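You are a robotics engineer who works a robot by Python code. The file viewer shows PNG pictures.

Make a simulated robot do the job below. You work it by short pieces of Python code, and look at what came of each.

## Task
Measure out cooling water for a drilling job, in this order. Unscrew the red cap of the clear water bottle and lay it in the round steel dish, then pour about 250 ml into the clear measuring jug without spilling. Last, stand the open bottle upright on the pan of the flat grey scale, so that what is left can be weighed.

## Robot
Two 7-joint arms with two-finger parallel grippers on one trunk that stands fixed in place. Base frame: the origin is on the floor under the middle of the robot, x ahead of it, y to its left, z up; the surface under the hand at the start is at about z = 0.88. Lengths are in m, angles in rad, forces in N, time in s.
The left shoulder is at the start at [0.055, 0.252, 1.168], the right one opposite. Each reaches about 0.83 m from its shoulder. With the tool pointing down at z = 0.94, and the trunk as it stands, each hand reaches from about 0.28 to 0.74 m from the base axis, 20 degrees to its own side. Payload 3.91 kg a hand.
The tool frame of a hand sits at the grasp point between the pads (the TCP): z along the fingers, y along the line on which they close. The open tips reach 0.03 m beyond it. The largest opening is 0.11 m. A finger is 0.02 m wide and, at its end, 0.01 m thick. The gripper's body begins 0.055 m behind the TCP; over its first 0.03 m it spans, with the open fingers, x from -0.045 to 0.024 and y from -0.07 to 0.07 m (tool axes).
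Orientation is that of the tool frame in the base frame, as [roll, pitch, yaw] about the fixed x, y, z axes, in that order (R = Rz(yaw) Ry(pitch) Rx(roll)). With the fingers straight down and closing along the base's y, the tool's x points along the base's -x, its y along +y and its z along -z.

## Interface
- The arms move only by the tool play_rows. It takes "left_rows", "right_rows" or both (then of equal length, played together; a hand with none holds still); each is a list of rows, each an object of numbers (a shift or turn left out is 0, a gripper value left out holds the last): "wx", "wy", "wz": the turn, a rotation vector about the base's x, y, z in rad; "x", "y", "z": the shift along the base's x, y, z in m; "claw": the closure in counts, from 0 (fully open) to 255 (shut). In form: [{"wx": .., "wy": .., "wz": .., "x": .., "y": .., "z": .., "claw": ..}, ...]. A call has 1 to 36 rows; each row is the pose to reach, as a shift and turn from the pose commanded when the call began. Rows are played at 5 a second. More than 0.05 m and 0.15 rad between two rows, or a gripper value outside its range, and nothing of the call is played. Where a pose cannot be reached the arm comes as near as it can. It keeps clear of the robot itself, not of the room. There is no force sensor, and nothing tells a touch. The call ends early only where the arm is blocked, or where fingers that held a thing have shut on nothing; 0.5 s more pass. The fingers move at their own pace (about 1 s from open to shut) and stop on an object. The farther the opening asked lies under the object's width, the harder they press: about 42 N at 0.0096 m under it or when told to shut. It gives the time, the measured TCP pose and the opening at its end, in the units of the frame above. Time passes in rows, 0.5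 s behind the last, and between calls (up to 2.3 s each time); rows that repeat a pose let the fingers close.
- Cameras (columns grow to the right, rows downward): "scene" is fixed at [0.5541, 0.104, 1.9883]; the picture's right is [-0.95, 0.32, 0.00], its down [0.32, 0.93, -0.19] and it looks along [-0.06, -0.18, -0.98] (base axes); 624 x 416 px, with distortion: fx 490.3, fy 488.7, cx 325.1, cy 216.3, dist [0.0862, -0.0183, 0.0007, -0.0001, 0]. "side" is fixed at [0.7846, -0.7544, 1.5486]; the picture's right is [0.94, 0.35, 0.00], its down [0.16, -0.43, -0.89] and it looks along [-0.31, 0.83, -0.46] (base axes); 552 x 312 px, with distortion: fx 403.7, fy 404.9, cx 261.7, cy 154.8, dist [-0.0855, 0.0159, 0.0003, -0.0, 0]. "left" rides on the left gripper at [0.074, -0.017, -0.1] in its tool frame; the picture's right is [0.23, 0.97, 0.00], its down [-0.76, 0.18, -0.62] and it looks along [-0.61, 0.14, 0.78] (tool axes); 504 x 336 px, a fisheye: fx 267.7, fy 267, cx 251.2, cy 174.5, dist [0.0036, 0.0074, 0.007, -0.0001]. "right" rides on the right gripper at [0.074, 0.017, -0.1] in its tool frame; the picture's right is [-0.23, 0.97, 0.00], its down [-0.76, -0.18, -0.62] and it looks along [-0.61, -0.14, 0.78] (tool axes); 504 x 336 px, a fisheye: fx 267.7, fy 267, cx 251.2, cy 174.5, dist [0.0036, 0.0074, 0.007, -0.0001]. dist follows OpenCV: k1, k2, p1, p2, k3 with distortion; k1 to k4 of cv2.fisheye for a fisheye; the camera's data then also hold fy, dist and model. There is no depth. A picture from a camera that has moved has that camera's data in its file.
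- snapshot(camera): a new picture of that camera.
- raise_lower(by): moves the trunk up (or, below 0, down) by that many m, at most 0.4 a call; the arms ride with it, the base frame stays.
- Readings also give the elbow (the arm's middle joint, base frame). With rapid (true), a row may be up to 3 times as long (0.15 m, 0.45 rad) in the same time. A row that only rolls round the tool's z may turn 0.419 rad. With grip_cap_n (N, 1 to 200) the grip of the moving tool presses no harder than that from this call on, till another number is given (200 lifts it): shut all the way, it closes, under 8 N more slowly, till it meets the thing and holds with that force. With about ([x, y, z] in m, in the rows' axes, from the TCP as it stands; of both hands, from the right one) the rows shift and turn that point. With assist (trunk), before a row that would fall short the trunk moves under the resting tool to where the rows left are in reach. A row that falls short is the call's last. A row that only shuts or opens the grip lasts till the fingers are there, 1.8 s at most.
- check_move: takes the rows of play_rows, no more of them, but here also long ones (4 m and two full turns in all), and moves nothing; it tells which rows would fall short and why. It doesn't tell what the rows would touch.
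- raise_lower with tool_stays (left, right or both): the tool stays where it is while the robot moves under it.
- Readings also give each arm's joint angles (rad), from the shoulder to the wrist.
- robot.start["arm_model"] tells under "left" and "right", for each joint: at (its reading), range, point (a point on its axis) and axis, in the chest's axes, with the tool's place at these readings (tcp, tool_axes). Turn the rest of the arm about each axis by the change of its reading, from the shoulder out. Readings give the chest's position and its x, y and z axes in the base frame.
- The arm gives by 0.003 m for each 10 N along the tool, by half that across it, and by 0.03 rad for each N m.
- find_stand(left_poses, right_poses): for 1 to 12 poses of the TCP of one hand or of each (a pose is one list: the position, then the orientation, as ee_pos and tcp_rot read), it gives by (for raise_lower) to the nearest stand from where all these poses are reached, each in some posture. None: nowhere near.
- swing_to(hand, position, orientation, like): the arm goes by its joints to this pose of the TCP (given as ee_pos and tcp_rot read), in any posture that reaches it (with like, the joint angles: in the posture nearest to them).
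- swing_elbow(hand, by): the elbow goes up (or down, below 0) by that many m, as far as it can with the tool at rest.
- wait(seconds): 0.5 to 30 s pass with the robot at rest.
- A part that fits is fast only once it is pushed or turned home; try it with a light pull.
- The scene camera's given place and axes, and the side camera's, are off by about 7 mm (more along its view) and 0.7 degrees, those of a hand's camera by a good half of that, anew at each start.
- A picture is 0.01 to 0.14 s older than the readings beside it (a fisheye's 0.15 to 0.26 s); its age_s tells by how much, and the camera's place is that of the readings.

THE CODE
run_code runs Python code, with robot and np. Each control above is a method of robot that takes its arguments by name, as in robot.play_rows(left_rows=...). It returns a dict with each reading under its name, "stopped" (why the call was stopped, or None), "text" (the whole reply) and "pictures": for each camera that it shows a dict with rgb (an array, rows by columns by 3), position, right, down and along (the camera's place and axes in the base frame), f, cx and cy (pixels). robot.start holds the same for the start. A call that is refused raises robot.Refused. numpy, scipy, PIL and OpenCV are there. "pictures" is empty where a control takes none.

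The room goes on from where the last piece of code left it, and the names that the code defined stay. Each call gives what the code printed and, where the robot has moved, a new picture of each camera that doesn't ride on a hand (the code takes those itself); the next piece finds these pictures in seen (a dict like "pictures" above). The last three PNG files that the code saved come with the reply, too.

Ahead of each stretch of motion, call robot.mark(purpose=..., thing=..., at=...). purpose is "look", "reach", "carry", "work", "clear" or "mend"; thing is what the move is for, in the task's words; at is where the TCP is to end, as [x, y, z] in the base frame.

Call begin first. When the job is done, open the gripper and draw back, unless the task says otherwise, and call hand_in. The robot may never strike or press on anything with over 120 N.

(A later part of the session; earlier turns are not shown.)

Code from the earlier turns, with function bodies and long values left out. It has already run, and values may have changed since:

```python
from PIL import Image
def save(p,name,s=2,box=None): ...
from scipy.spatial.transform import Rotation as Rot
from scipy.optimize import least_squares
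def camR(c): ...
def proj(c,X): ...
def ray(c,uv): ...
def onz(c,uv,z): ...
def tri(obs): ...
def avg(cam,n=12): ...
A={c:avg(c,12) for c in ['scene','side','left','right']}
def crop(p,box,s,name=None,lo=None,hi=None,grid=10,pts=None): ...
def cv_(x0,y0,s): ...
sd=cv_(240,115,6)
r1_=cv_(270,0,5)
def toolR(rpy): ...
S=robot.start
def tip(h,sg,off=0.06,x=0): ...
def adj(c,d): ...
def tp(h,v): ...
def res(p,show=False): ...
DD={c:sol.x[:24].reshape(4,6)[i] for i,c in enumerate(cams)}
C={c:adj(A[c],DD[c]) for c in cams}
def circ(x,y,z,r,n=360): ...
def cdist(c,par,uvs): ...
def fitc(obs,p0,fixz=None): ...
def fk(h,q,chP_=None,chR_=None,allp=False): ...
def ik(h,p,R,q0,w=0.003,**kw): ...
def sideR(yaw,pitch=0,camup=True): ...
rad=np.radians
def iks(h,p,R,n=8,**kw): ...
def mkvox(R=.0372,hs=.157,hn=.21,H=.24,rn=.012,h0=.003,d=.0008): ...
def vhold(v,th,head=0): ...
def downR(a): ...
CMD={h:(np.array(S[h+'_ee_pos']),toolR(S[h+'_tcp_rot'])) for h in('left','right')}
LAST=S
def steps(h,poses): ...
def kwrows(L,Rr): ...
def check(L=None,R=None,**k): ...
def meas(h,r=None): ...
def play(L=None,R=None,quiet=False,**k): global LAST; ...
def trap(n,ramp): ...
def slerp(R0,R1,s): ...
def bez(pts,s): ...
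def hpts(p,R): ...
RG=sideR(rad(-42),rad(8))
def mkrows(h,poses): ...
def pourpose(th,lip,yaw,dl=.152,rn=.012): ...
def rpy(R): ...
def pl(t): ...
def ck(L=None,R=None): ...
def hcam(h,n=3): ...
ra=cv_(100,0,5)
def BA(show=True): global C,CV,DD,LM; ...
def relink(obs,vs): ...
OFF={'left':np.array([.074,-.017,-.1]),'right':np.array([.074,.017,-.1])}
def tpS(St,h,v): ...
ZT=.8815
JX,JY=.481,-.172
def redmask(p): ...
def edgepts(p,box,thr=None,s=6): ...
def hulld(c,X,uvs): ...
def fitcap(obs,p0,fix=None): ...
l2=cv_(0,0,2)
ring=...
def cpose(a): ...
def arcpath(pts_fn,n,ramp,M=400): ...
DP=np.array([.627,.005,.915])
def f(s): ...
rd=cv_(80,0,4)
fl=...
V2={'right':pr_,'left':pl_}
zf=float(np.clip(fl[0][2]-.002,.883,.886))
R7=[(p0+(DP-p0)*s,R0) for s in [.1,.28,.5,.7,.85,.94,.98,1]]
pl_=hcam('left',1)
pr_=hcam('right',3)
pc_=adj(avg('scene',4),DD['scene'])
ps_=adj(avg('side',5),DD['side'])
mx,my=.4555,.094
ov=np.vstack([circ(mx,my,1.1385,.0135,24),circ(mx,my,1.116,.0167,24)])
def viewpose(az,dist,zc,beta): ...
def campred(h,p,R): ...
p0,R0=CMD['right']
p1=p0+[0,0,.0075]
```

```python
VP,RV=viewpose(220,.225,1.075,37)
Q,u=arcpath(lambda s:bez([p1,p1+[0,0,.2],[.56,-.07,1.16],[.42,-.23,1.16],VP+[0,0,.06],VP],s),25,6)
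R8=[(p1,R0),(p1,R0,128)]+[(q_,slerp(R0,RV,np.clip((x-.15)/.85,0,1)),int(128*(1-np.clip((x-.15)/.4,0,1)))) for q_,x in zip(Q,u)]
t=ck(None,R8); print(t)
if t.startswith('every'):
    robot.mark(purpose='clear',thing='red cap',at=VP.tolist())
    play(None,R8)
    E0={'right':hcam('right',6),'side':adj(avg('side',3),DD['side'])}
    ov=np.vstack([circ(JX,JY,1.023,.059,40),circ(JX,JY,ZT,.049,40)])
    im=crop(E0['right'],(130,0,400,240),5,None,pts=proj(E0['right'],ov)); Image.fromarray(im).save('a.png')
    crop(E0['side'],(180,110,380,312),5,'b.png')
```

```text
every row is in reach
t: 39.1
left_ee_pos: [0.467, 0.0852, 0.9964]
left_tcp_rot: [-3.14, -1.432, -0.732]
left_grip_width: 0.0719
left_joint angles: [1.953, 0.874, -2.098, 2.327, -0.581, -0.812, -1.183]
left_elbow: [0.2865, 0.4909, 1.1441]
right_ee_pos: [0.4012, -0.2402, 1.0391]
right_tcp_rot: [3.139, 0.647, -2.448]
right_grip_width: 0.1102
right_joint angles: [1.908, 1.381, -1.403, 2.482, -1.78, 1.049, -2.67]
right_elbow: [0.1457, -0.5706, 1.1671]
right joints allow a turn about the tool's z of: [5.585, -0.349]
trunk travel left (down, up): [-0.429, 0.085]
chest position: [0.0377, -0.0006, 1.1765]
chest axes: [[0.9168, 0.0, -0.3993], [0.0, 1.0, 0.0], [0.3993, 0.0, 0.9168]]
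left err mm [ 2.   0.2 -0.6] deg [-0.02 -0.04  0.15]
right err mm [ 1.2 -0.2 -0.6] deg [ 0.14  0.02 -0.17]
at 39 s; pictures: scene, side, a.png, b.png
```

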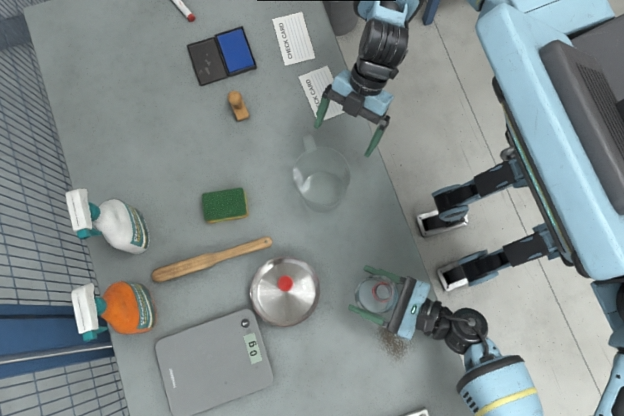

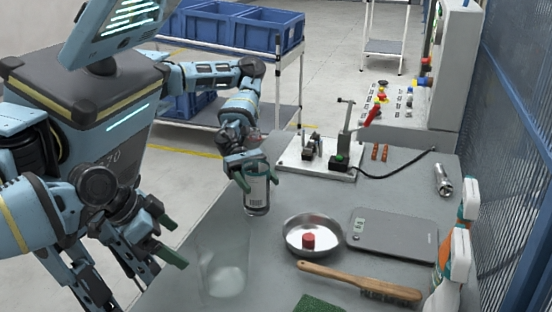

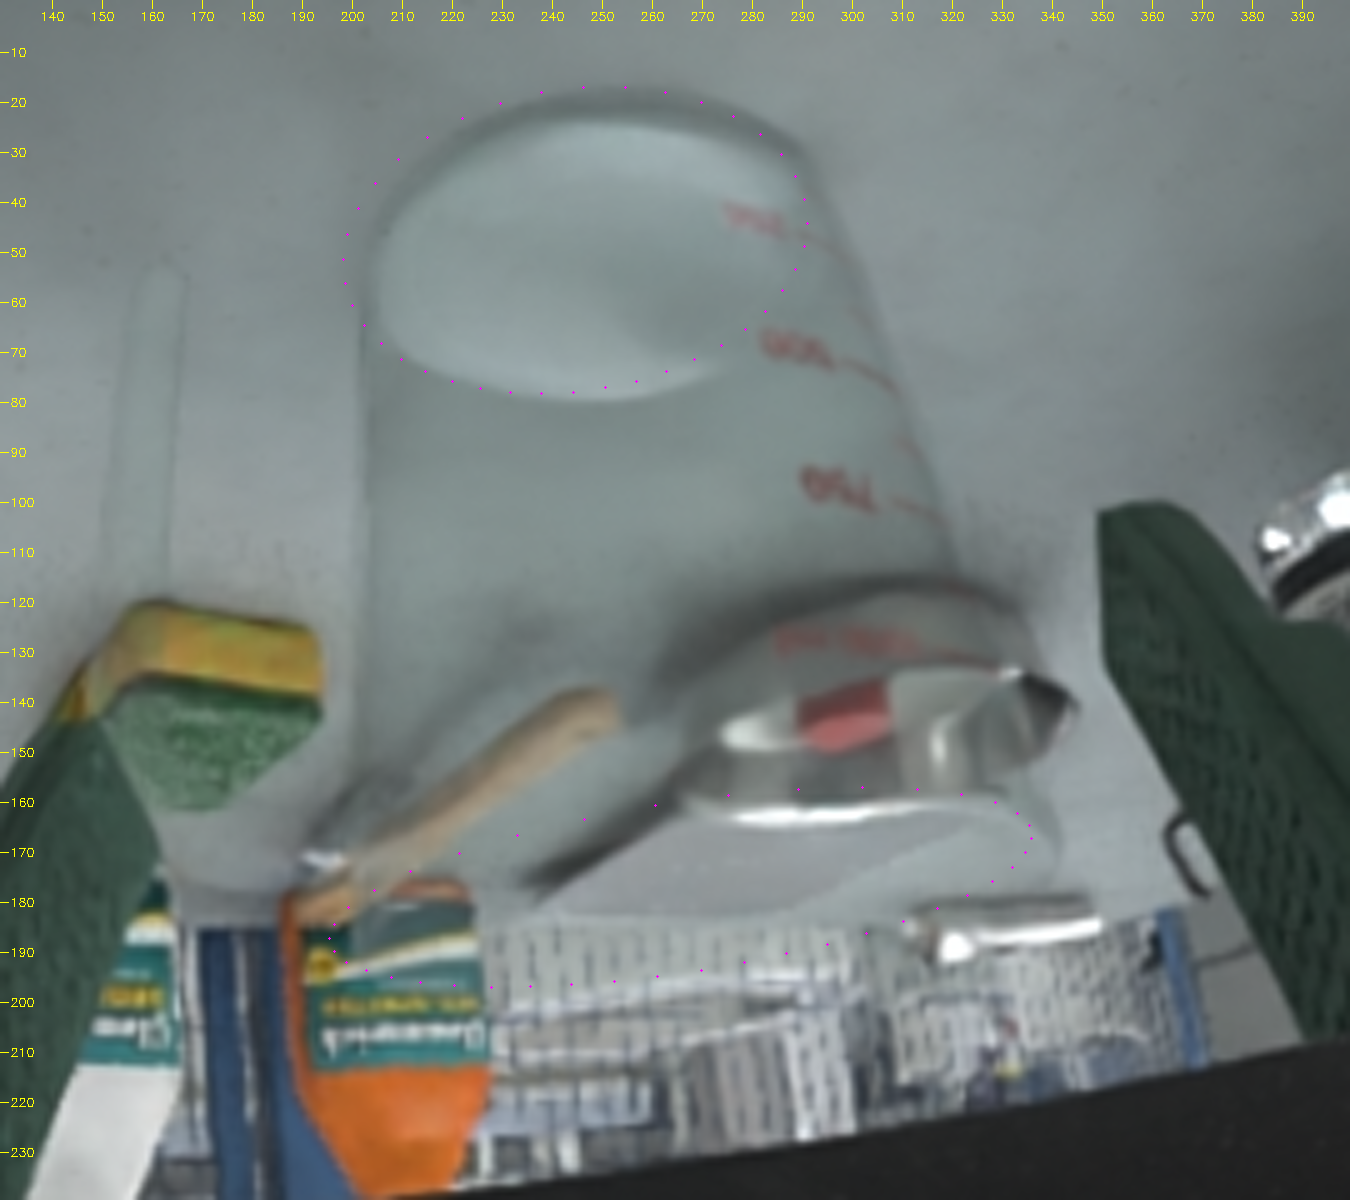

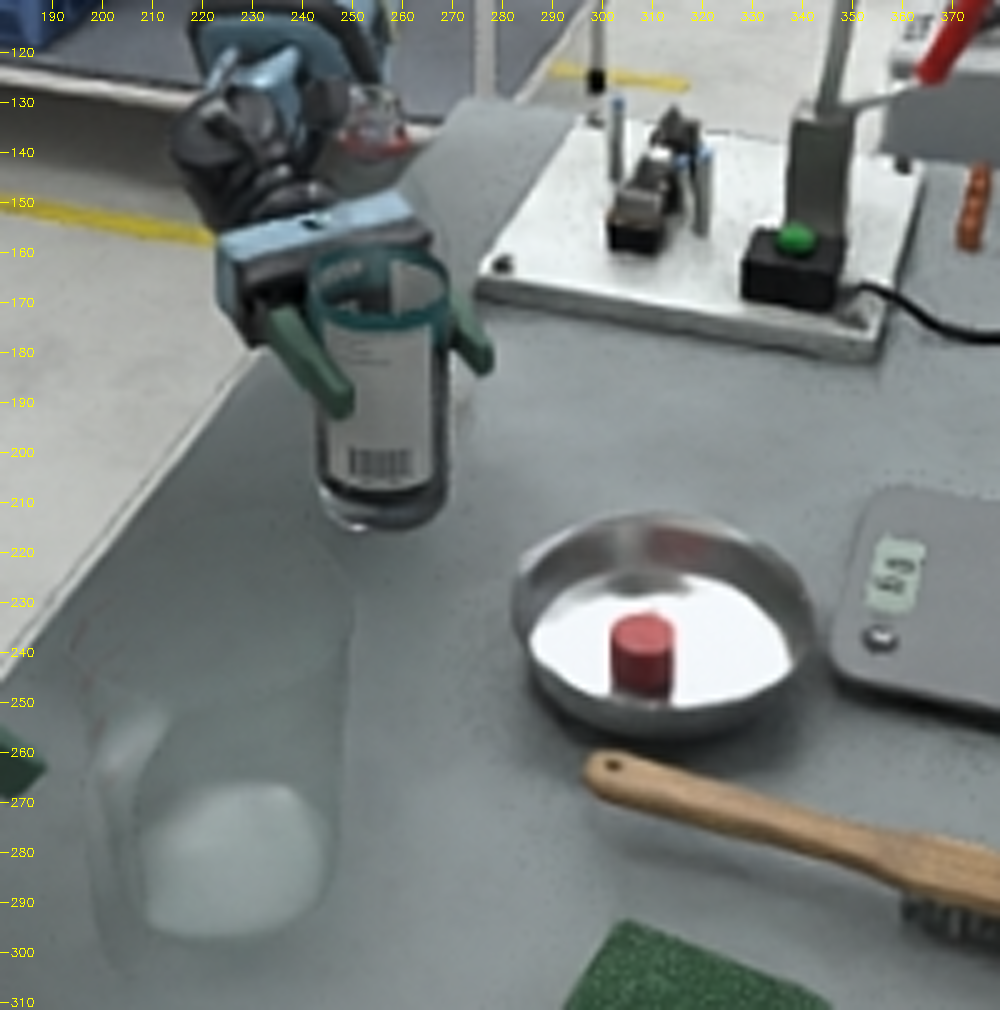

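```python
crop(E0['right'],(185,5,335,125),9,'a.png',105,175)
p=dict(E0['right']); f=p['f32']; p['f32']=np.repeat((f[...,0]-f[...,1])[...,None],3,2)
crop(p,(260,25,345,145),10,'b.png',-22,10,grid=5)
crop(E0['right'],(180,130,360,215),7,'c.png',70,200)
```

```text
at 39 s; pictures: a.png, b.png, c.png
```

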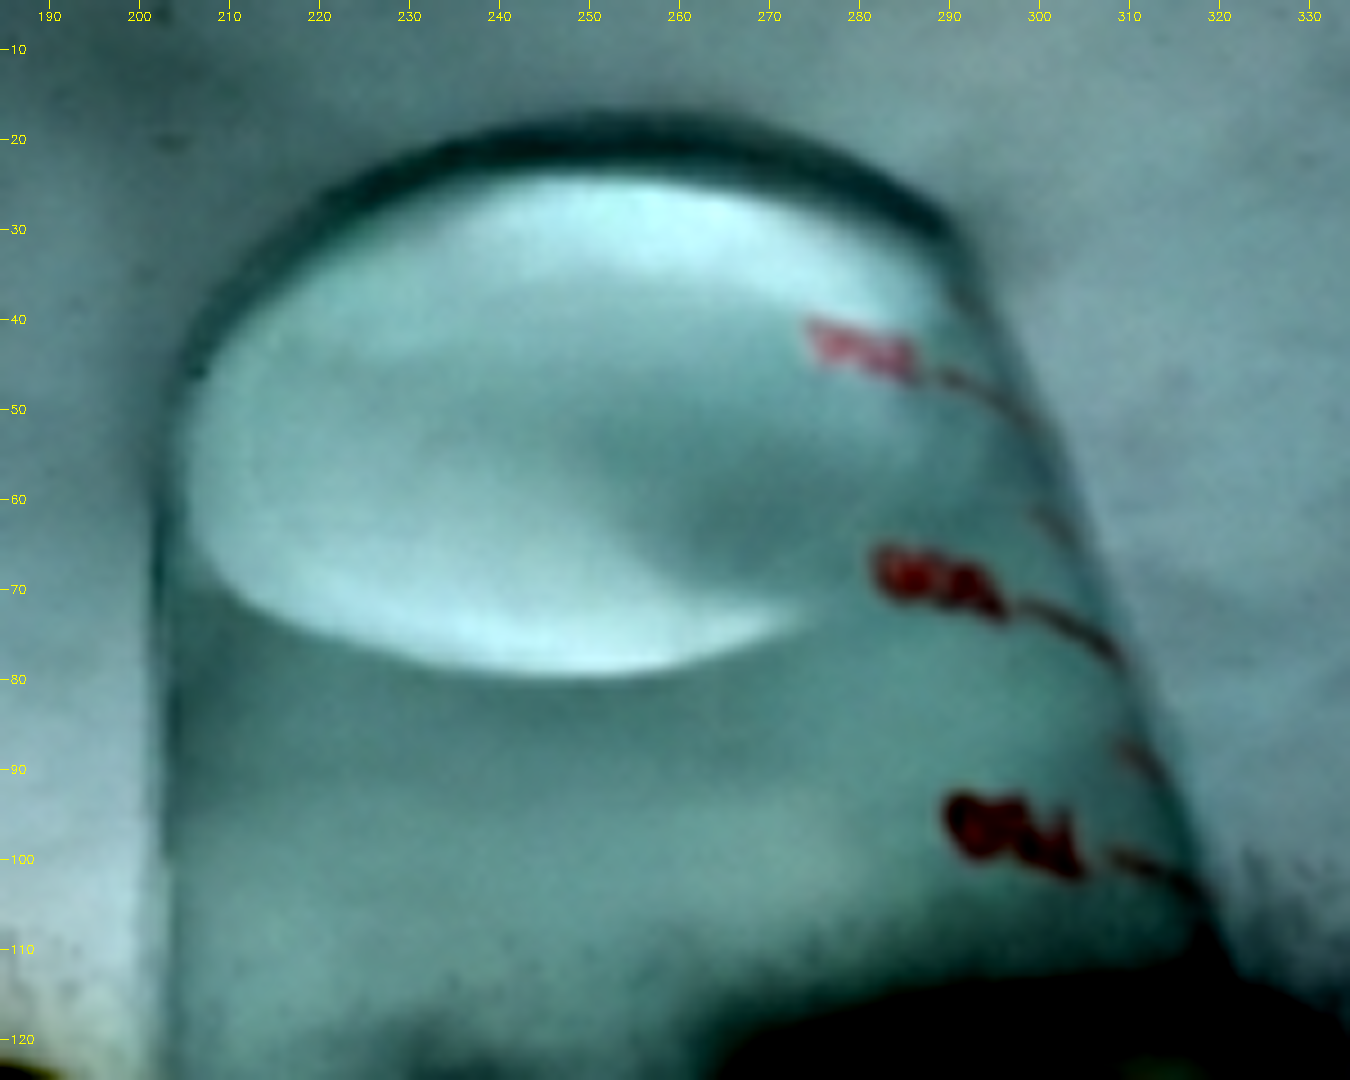

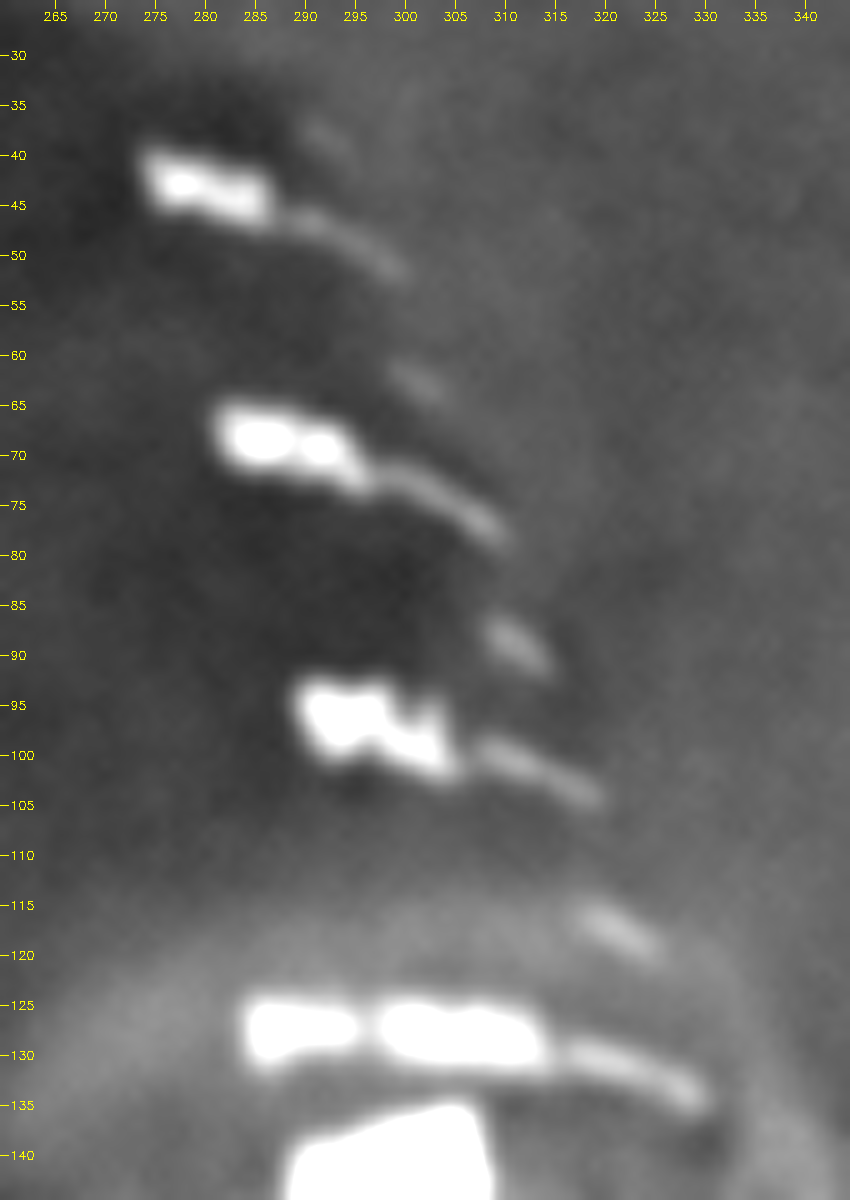

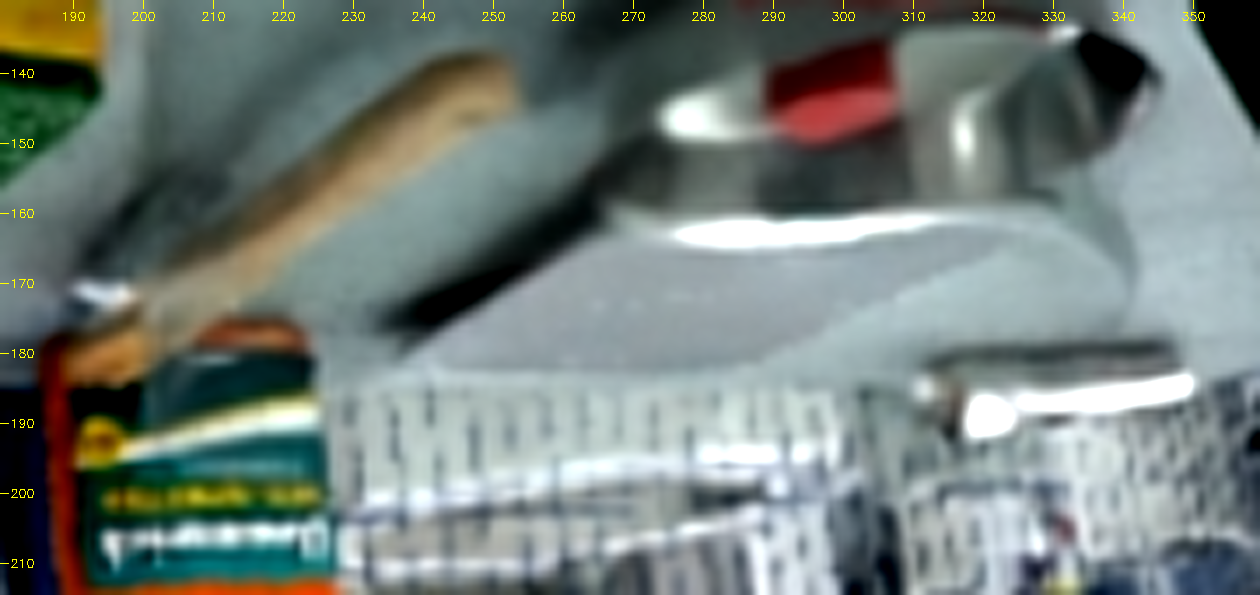

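```python
ja=cv_(185,5,9); jb=cv_(260,25,10); jo=cv_(130,0,5); cR=E0['right']
sil=[ja(152,550),ja(160,720),ja(162,1000),jo(356,700),ja(1000,330),ja(1078,500),ja(1150,700),ja(1215,900)]
flo=[ja(*p) for p in[(190,480),(230,590),(400,660),(570,680),(700,655),(800,620),(600,178),(450,197),(280,285),(760,195),(900,240)]]
marks={250:[jb(310,221),jb(360,243),jb(395,268)],500:[jb(400,475),jb(440,495),jb(485,522)],750:[jb(495,754),jb(530,767),jb(585,792)],1000:[jb(580,1053),jb(630,1067),jb(685,1090)],375:[jb(420,382)],625:[jb(515,643)],875:[jb(615,925)],125:[jb(322,137)]}
def jvol(P_,z):
    r0=P_[3]-P_[5]; h=z-P_[2]; r1=r0+P_[4]*h; return np.pi*h*(r0*r0+r0*r1+r1*r1)/3*1e6
def jz(P_,V):
    zz=np.linspace(P_[2],P_[2]+.16,200); return np.interp(V,jvol(P_,zz),zz)
def jr_(P_,z): return P_[3]+P_[4]*(z-P_[2])
def fj(q):
    P_=q-1
    X=np.vstack([circ(P_[0],P_[1],z,jr_(P_,z),360) for z in(P_[2],1.02)])
    r=hulld(cR,X,sil)+cdist(cR,[P_[0],P_[1],P_[2],P_[3]-P_[5]],flo)
    for V,uv in marks.items():
        z=jz(P_,V); r+=list(2*np.array(cdist(cR,[P_[0],P_[1],z,jr_(P_,z)],uv)))
    return np.r_[r,(P_[5]-.002)/.001]
s=least_squares(fj,np.array([JX,JY,.886,.049,.06,.002])+1,diff_step=2e-5,x_scale=[.01,.01,.01,.01,.1,.01]); JP=s.x-1
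print(JP.round(4),s.fun.round(1)); print({V:round(jz(JP,V),4) for V in(200,250,300,500,1000)})
print('rim',[(z,np.round(cdist(cR,[JP[0],JP[1],z,jr_(JP,z)+.002],[(341.5,170),(325,161.5),(335,166),(210,180),(200,188)]),1).tolist()) for z in(1.02,1.023,1.026,1.029)])
fwd0=np.array([np.cos(rad(-42)),np.sin(rad(-42)),0]); d0=np.array([np.sin(rad(-42)),-np.cos(rad(-42)),0])
MOUTH=RG.T@(-.0113*fwd0+[0,0,.1405]); BOT=RG.T@(-.0078*fwd0+[0,0,-.1]); LIPT=MOUTH+RG.T@(.0115*d0)
def bpts(p,R):
    out=[]
    for h in np.linspace(0,.2405,49):
        r=np.interp(h,[0,.157,.175,.205,.21,.218,.22,.2405],[.039,.039,.034,.016,.018,.018,.0145,.0145]); c=BOT+(MOUTH-BOT)*h/.2405
        out.append(c+circ(0,0,0,r,24)@RG)
    return p+np.vstack(out)@R.T
YW=rad(-35); fw=np.array([np.cos(YW),np.sin(YW),0]); dd=np.array([np.sin(YW),-np.cos(YW),0])
JC=np.array([.4808,-.171,0])
def ppose(th):
    R=Rot.from_rotvec(fw*rad(th)).as_matrix()@sideR(YW,rad(8))
    lip=JC-np.interp(th,[60,76,82,100],[.05,.024,.022,.022])*dd+[0,0,np.interp(th,[60,76,84,92,100],[1.095,1.066,1.056,1.050,1.048])]
    return lip-R@LIPT,R
TH0=78; PE,RE=ppose(TH0); pL=CMD['left'][0]
def rr(th,yaw): return Rot.from_rotvec(np.array([np.cos(yaw),np.sin(yaw),0])*rad(th)).as_matrix()@sideR(yaw,rad(8))
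mj=lambda x:x**3*(10-15*x+6*x*x)
L7=[(bez([pL,pL+[.02,0,.04],PE-.04*dd+[0,0,.005],PE],s),rr(TH0*s**1.2,rad(-42)+(YW-rad(-42))*s)) for s in trap(26,9)]
rimp=np.vstack([circ(JC[0],JC[1],z,r,90) for z,r in((1.027,.06),(1.0,.057),(.97,.055))]+[[[JC[0],JC[1]+.07,1.027]]]); rh=hpts(*CMD['right'])
for t in L7[1::2]+[ppose(t) for t in(82,86,92,98)]:
    b=bpts(*t); a=hpts(*t)
    print(t[0].round(3),'jug',np.linalg.norm(b[:,None]-rimp,axis=2).min().round(3),'hand-jug',np.linalg.norm(a[:,None]-rimp,axis=2).min().round(3),'rh',np.linalg.norm(np.vstack([a,b])[:,None]-rh,axis=2).min().round(3),'low',b[:,2].min().round(3),a[:,2].min().round(3))
check(L7+[ppose(t) for t in(82,86,92,98,102)])
```

```text
[ 0.486  -0.1622  0.8794  0.0532  0.0552  0.0048] [ 0.1  0.8  0.8 -1.1  2.3  0.3  0.1  0.6 -0.2 -1.3  0.9  0.1  0.3  0.1
  1.7  0.3 -0.6  2.4  0.7 -0.4 -1.2 -1.1 -0.   0.1 -0.1  0.3  0.1 -0.9
  0.8  0.5 -0.   0.  -0.2 -0.8 -0.1  2.8]
{200: np.float64(0.9057), 250: np.float64(0.912), 300: np.float64(0.9183), 500: np.float64(0.9425), 1000: np.float64(0.9981)}
rim [(1.02, [-1.2, 6.5, 6.2, 4.2, -0.4]), (1.023, [1.5, 2.8, 5.3, 0.7, -0.1]), (1.026, [3.2, -1.1, 2.0, -2.9, -2.0]), (1.029, [0.6, -5.0, -1.6, -6.6, -4.8])]
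[0.466 0.085 0.999] jug 0.155 hand-jug 0.13 rh 0.217 low 0.899 0.961
[0.47  0.084 1.004] jug 0.153 hand-jug 0.128 rh 0.217 low 0.902 0.964
[0.477 0.081 1.011] jug 0.148 hand-jug 0.123 rh 0.217 low 0.907 0.966
[0.489 0.074 1.019] jug 0.138 hand-jug 0.114 rh 0.217 low 0.913 0.968
[0.508 0.06  1.028] jug 0.123 hand-jug 0.104 rh 0.218 low 0.92 0.969
[0.53  0.043 1.035] jug 0.104 hand-jug 0.098 rh 0.209 low 0.929 0.969
[0.551 0.023 1.041] jug 0.086 hand-jug 0.098 rh 0.186 low 0.938 0.968
[0.569 0.002 1.044] jug 0.07 hand-jug 0.08 rh 0.168 low 0.949 0.967
[ 0.581 -0.016  1.046] jug 0.053 hand-jug 0.072 rh 0.155 low 0.961 0.967
[ 0.586 -0.029  1.047] jug 0.039 hand-jug 0.071 rh 0.145 low 0.971 0.968
[ 0.586 -0.037  1.046] jug 0.027 hand-jug 0.064 rh 0.137 low 0.979 0.968
[ 0.585 -0.042  1.046] jug 0.02 hand-jug 0.056 rh 0.13 low 0.984 0.969
[ 0.584 -0.044  1.046] jug 0.016 hand-jug 0.053 rh 0.126 low 0.987 0.969
[ 0.583 -0.044  1.05 ] jug 0.015 hand-jug 0.052 rh 0.123 low 0.998 0.976
[ 0.584 -0.044  1.056] jug 0.015 hand-jug 0.051 rh 0.122 low 1.01 0.984
[ 0.583 -0.045  1.066] jug 0.016 hand-jug 0.05 rh 0.12 low 1.026 0.995
[ 0.582 -0.047  1.079] jug 0.019 hand-jug 0.052 rh 0.119 low 1.033 1.005
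L 31 (np.float64(0.0148), 0.1047)
every row is in reach
at 39 s; pictures: scene, side
```

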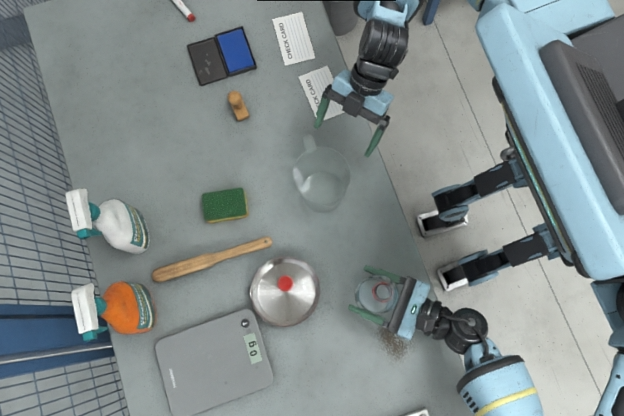

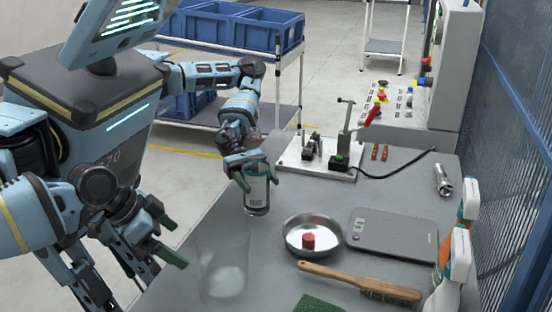

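```python
L7=[(bez([pL,pL+[.015,0,.06],PE-.04*dd+[0,0,.025],PE],s),rr(TH0*s**1.2,rad(-42)+(YW-rad(-42))*s)) for s in trap(26,9)]
dishp=circ(.632,.02,.921,.076,90); print(min(np.linalg.norm(bpts(*t)[:,None]-dishp,axis=2).min() for t in L7))
t=ck(L7); print(t)
if t.startswith('every'):
    robot.mark(purpose='carry',thing='clear water bottle',at=PE.tolist())
    play(L7)
    E0={'right':hcam('right',6),'side':adj(avg('side',4),DD['side']),'scene':adj(avg('scene',3),DD['scene']),'left':hcam('left',2)}
    p_,R_=CMD['left']; ov=np.vstack([circ(JC[0],JC[1],1.023,.059,40),p_+(MOUTH+circ(0,0,0,.0135,16)@RG)@R_.T])
    crop(E0['right'],(130,0,400,250),4,'a.png',pts=proj(E0['right'],ov))
    Image.fromarray(np.hstack([crop(E0['side'],(180,160,340,312),5,pts=proj(E0['side'],ov)),crop(E0['scene'],(240,128,380,280),5,pts=proj(E0['scene'],ov))])).save('b.png')
    crop(E0['left'],(0,0,504,336),2,'c.png',grid=20,pts=ring)
```

```text
0.028032255071264518
every row is in reach
t: 44.8
left_ee_pos: [0.5837, -0.044, 1.0447]
left_tcp_rot: [-1.602, -0.206, -2.038]
left_grip_width: 0.072
left_joint angles: [2.203, 0.206, -2.19, 1.855, -0.197, -1.159, -2.283]
left_elbow: [0.3815, 0.2973, 1.2242]
right_ee_pos: [0.4, -0.2416, 1.039]
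right_tcp_rot: [3.139, 0.647, -2.448]
right_grip_width: 0.1102
right_joint angles: [1.909, 1.384, -1.401, 2.482, -1.775, 1.051, -2.672]
right_elbow: [0.1457, -0.5706, 1.1671]
left joints allow a turn about the tool's z of: [1.222, -5.061]
trunk travel left (down, up): [-0.429, 0.085]
chest position: [0.0376, -0.0004, 1.1771]
chest axes: [[0.9163, 0.0, -0.4006], [0.0, 1.0, 0.0001], [0.4006, -0.0001, 0.9163]]
left err mm [ 0.1 -0.2 -0.8] deg [0.11 0.05 0.04]
right err mm [-0.  -1.6 -0.7] deg [ 0.14  0.02 -0.17]
at 45 s; pictures: scene, side, a.png, b.png, c.png
```

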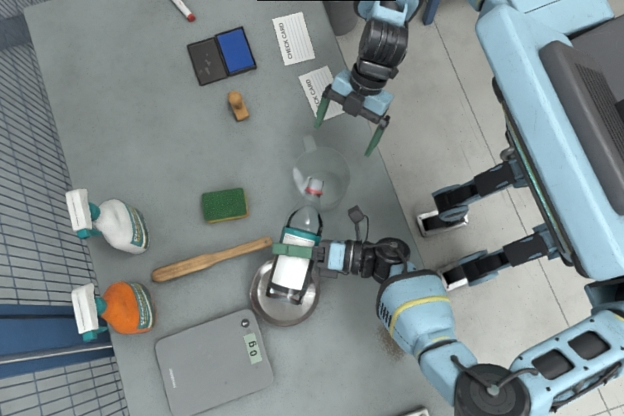

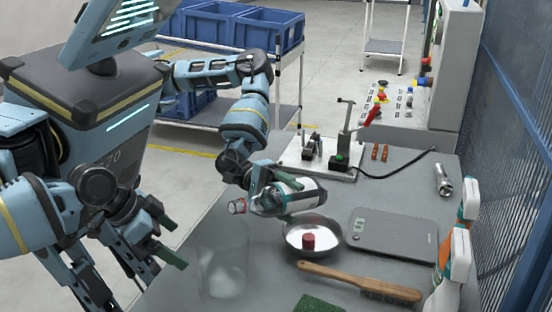

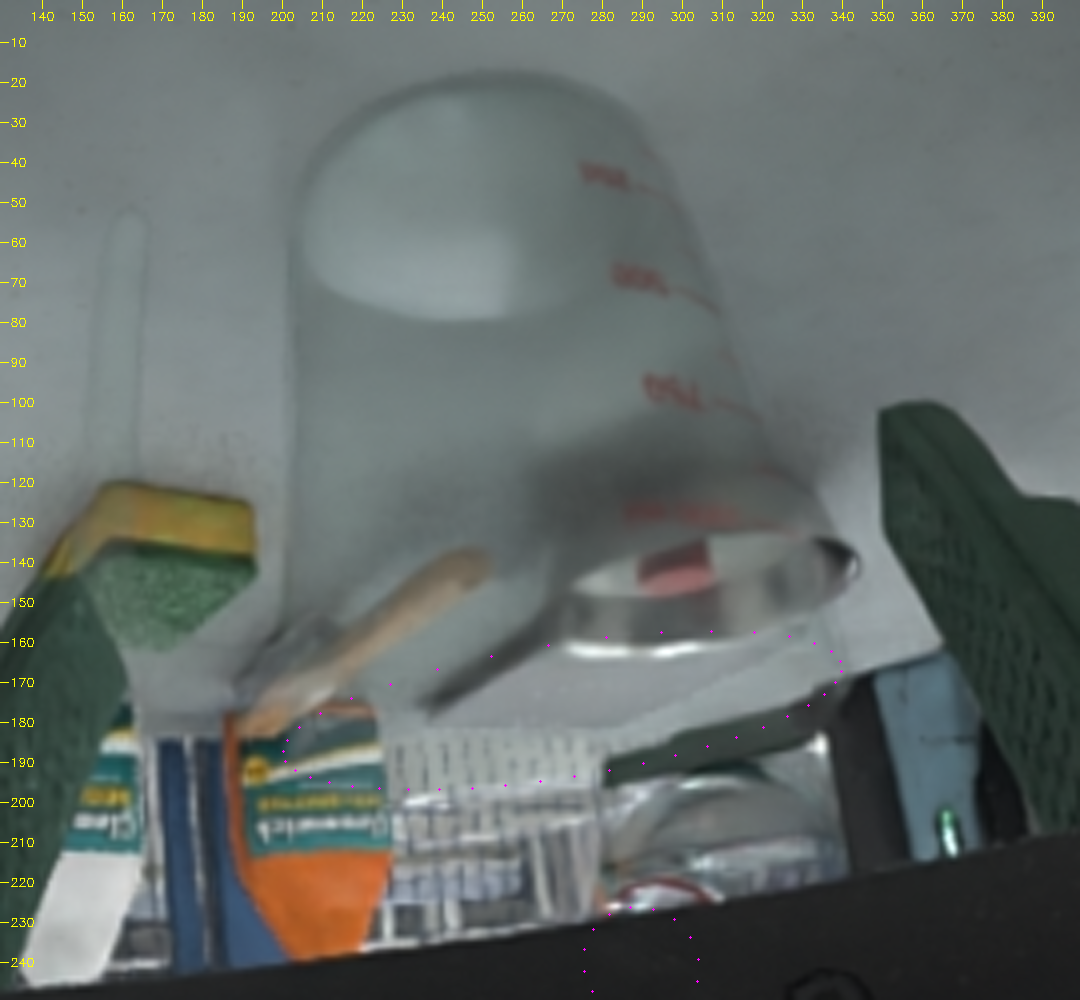

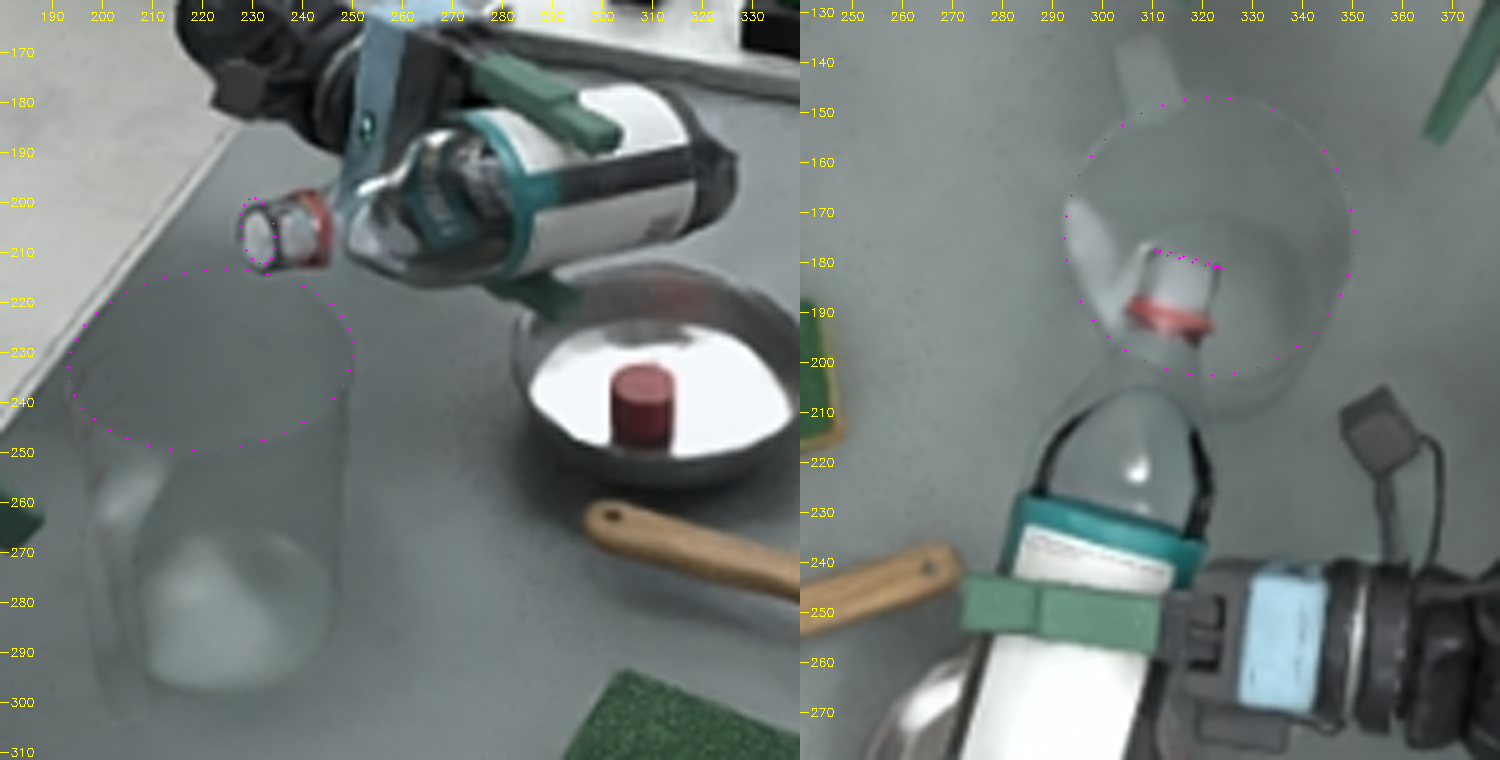

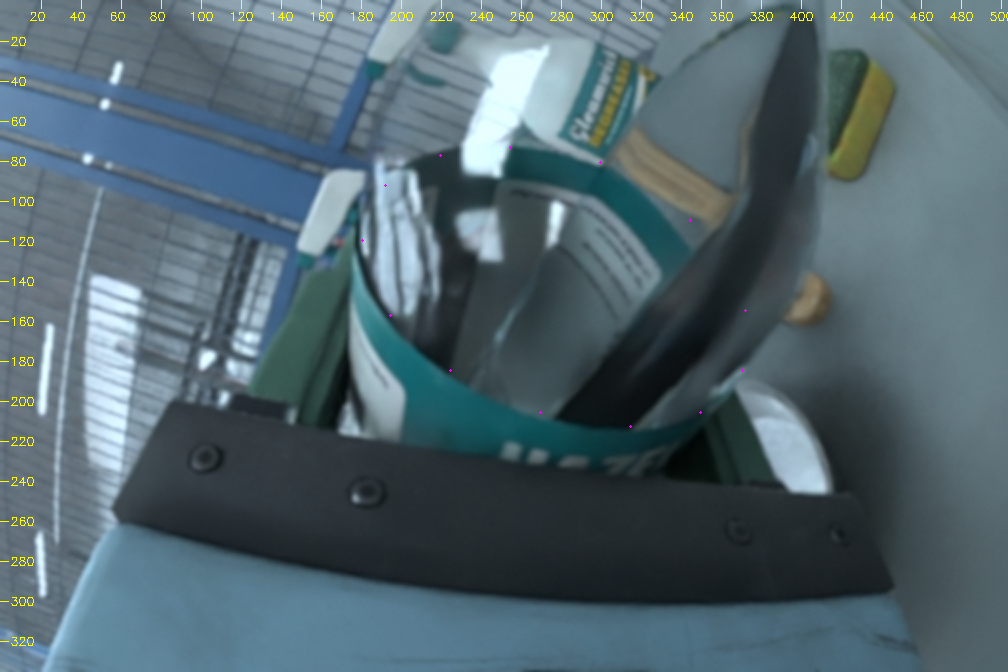

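```python
TH=TH0; LOG=[]
def tilt(th,n,ramp=2,hold=0):
    global TH
    ps=[ppose(TH+(th-TH)*s) for s in trap(n,ramp)]+[ppose(th)]*hold
    r=play(ps,quiet=True); TH=th
    p,R=meas('left'); ax=R@(MOUTH-BOT); print('t',r['t'],'tilt',np.degrees(np.arccos(ax[2]/np.linalg.norm(ax))).round(2),'lip',(p+R@LIPT).round(4),r['left_grip_width'],r['stopped'])
def gauge(c,Vs=(125,250),n=70):
    return np.vstack([proj(c,circ(JP[0],JP[1],jz(JP,V),jr_(JP,jz(JP,V))-.002,n)) for V in Vs])
def look(nr=1,ns=1):
    a=hcam('right',nr); b=adj(avg('side',ns),DD['side']); LOG.append((LAST['t'],TH,a,b))
    Image.fromarray(np.hstack([crop(a,(180,5,345,235),4,None,60,180),crop(a,(180,5,345,235),4,None,60,180,pts=gauge(cR))])).save('a.png')
    crop(b,(180,170,310,312),7,'b.png',40,190)
    return a,b
robot.mark(purpose='work',thing='clear water bottle',at=ppose(94)[0].tolist())
tilt(91,14,4)
a,b=look()
```

```text
t 47.6 tilt 90.8 lip [ 0.4937 -0.1528  1.0498] 0.072 None
at 48 s; pictures: scene, side, a.png, b.png
```

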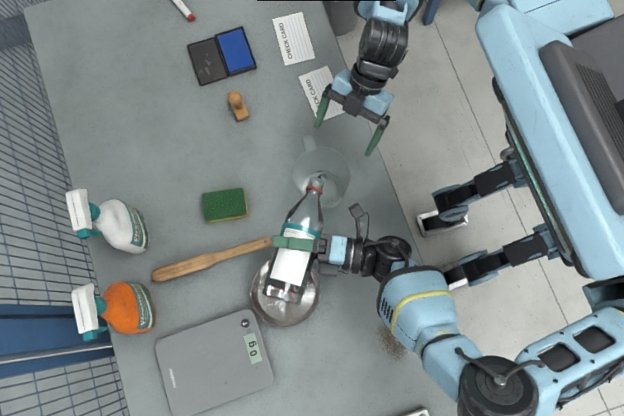

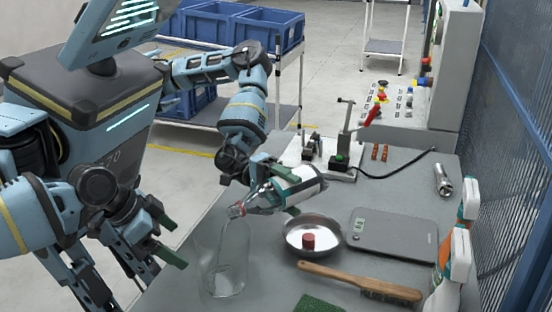

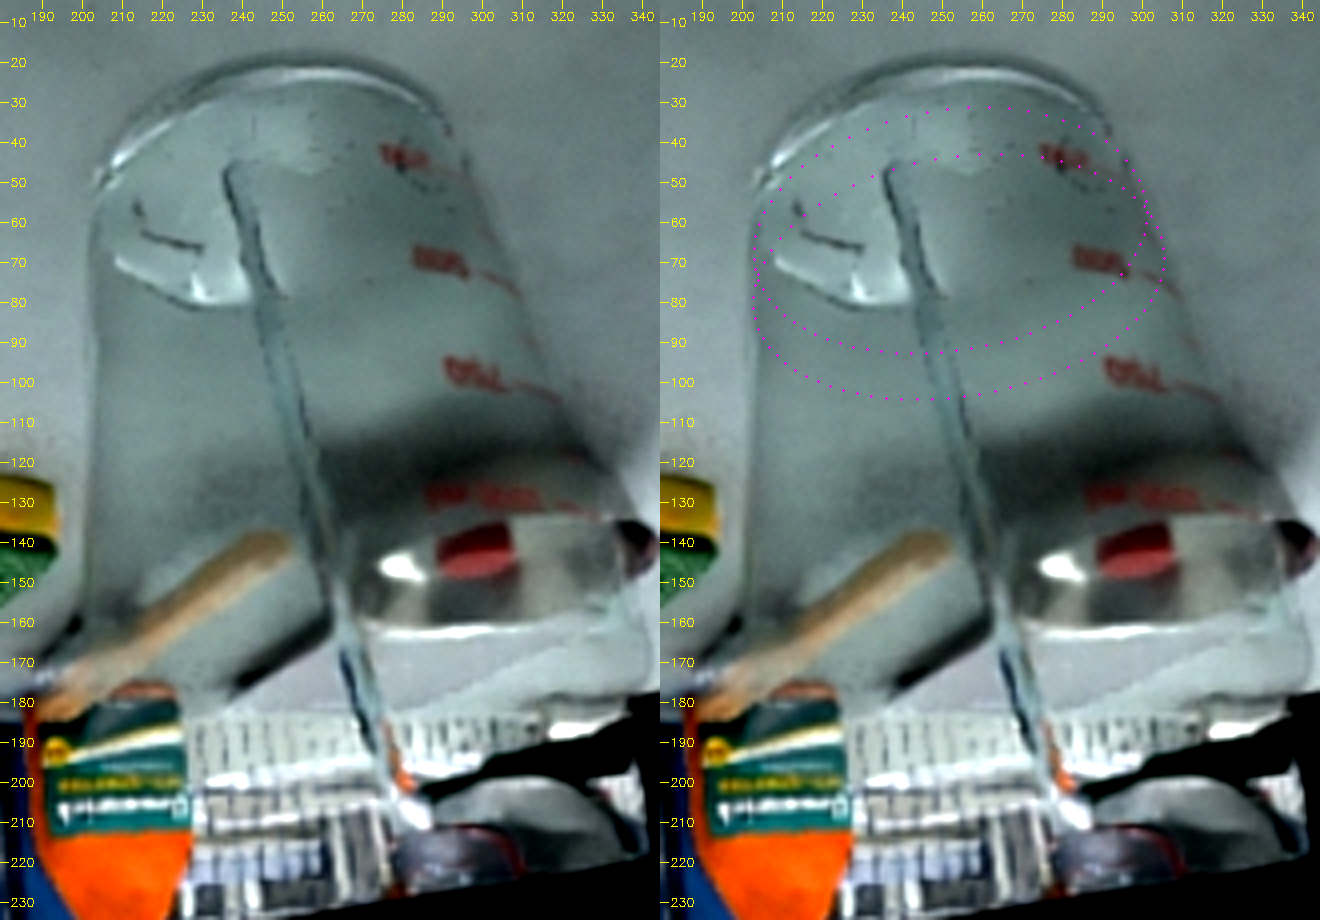

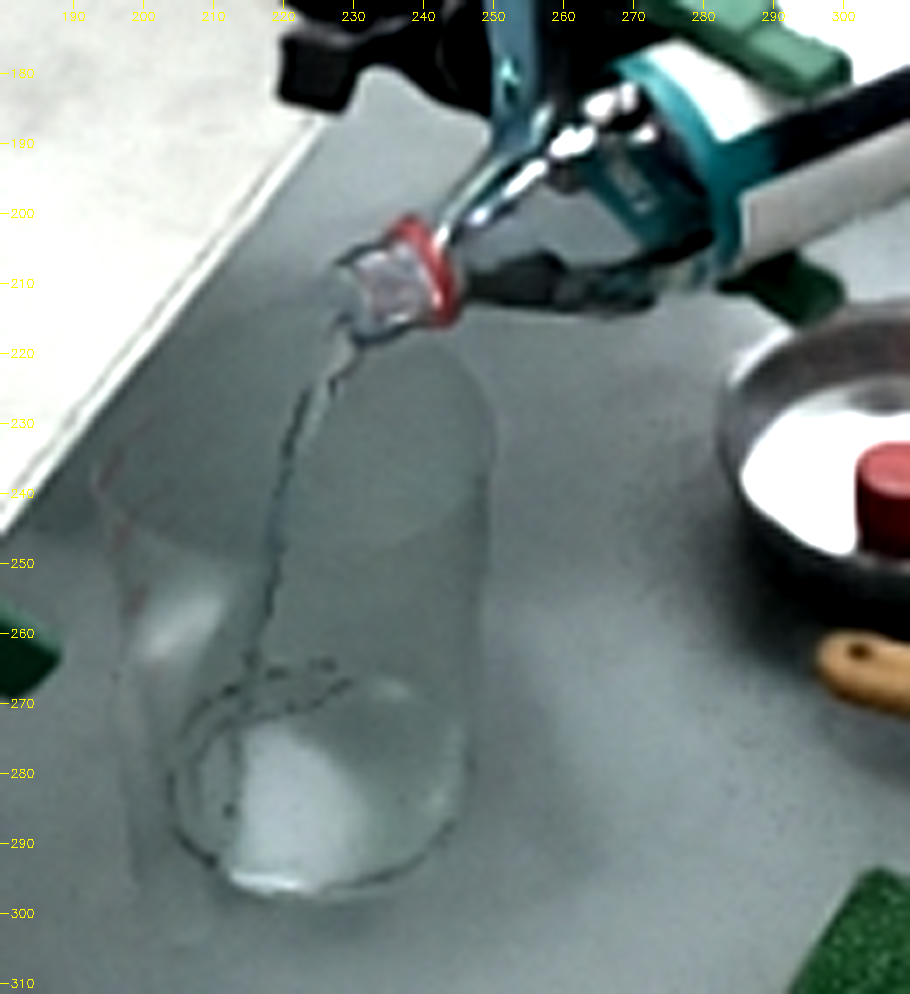

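```python
a0=hcam('right',1)
LAST=robot.wait(seconds=1.0); print(LAST['t']); a1,b1=look()
LAST=robot.wait(seconds=1.0); print(LAST['t']); a2,b2=look()
Image.fromarray(np.hstack([crop(x,(190,5,320,135),4,None,60,180) for x in(a0,a1,a2)])).save('c.png')
```

```text
51.0
52.8
at 53 s; pictures: scene, side, a.png, b.png, c.png
```

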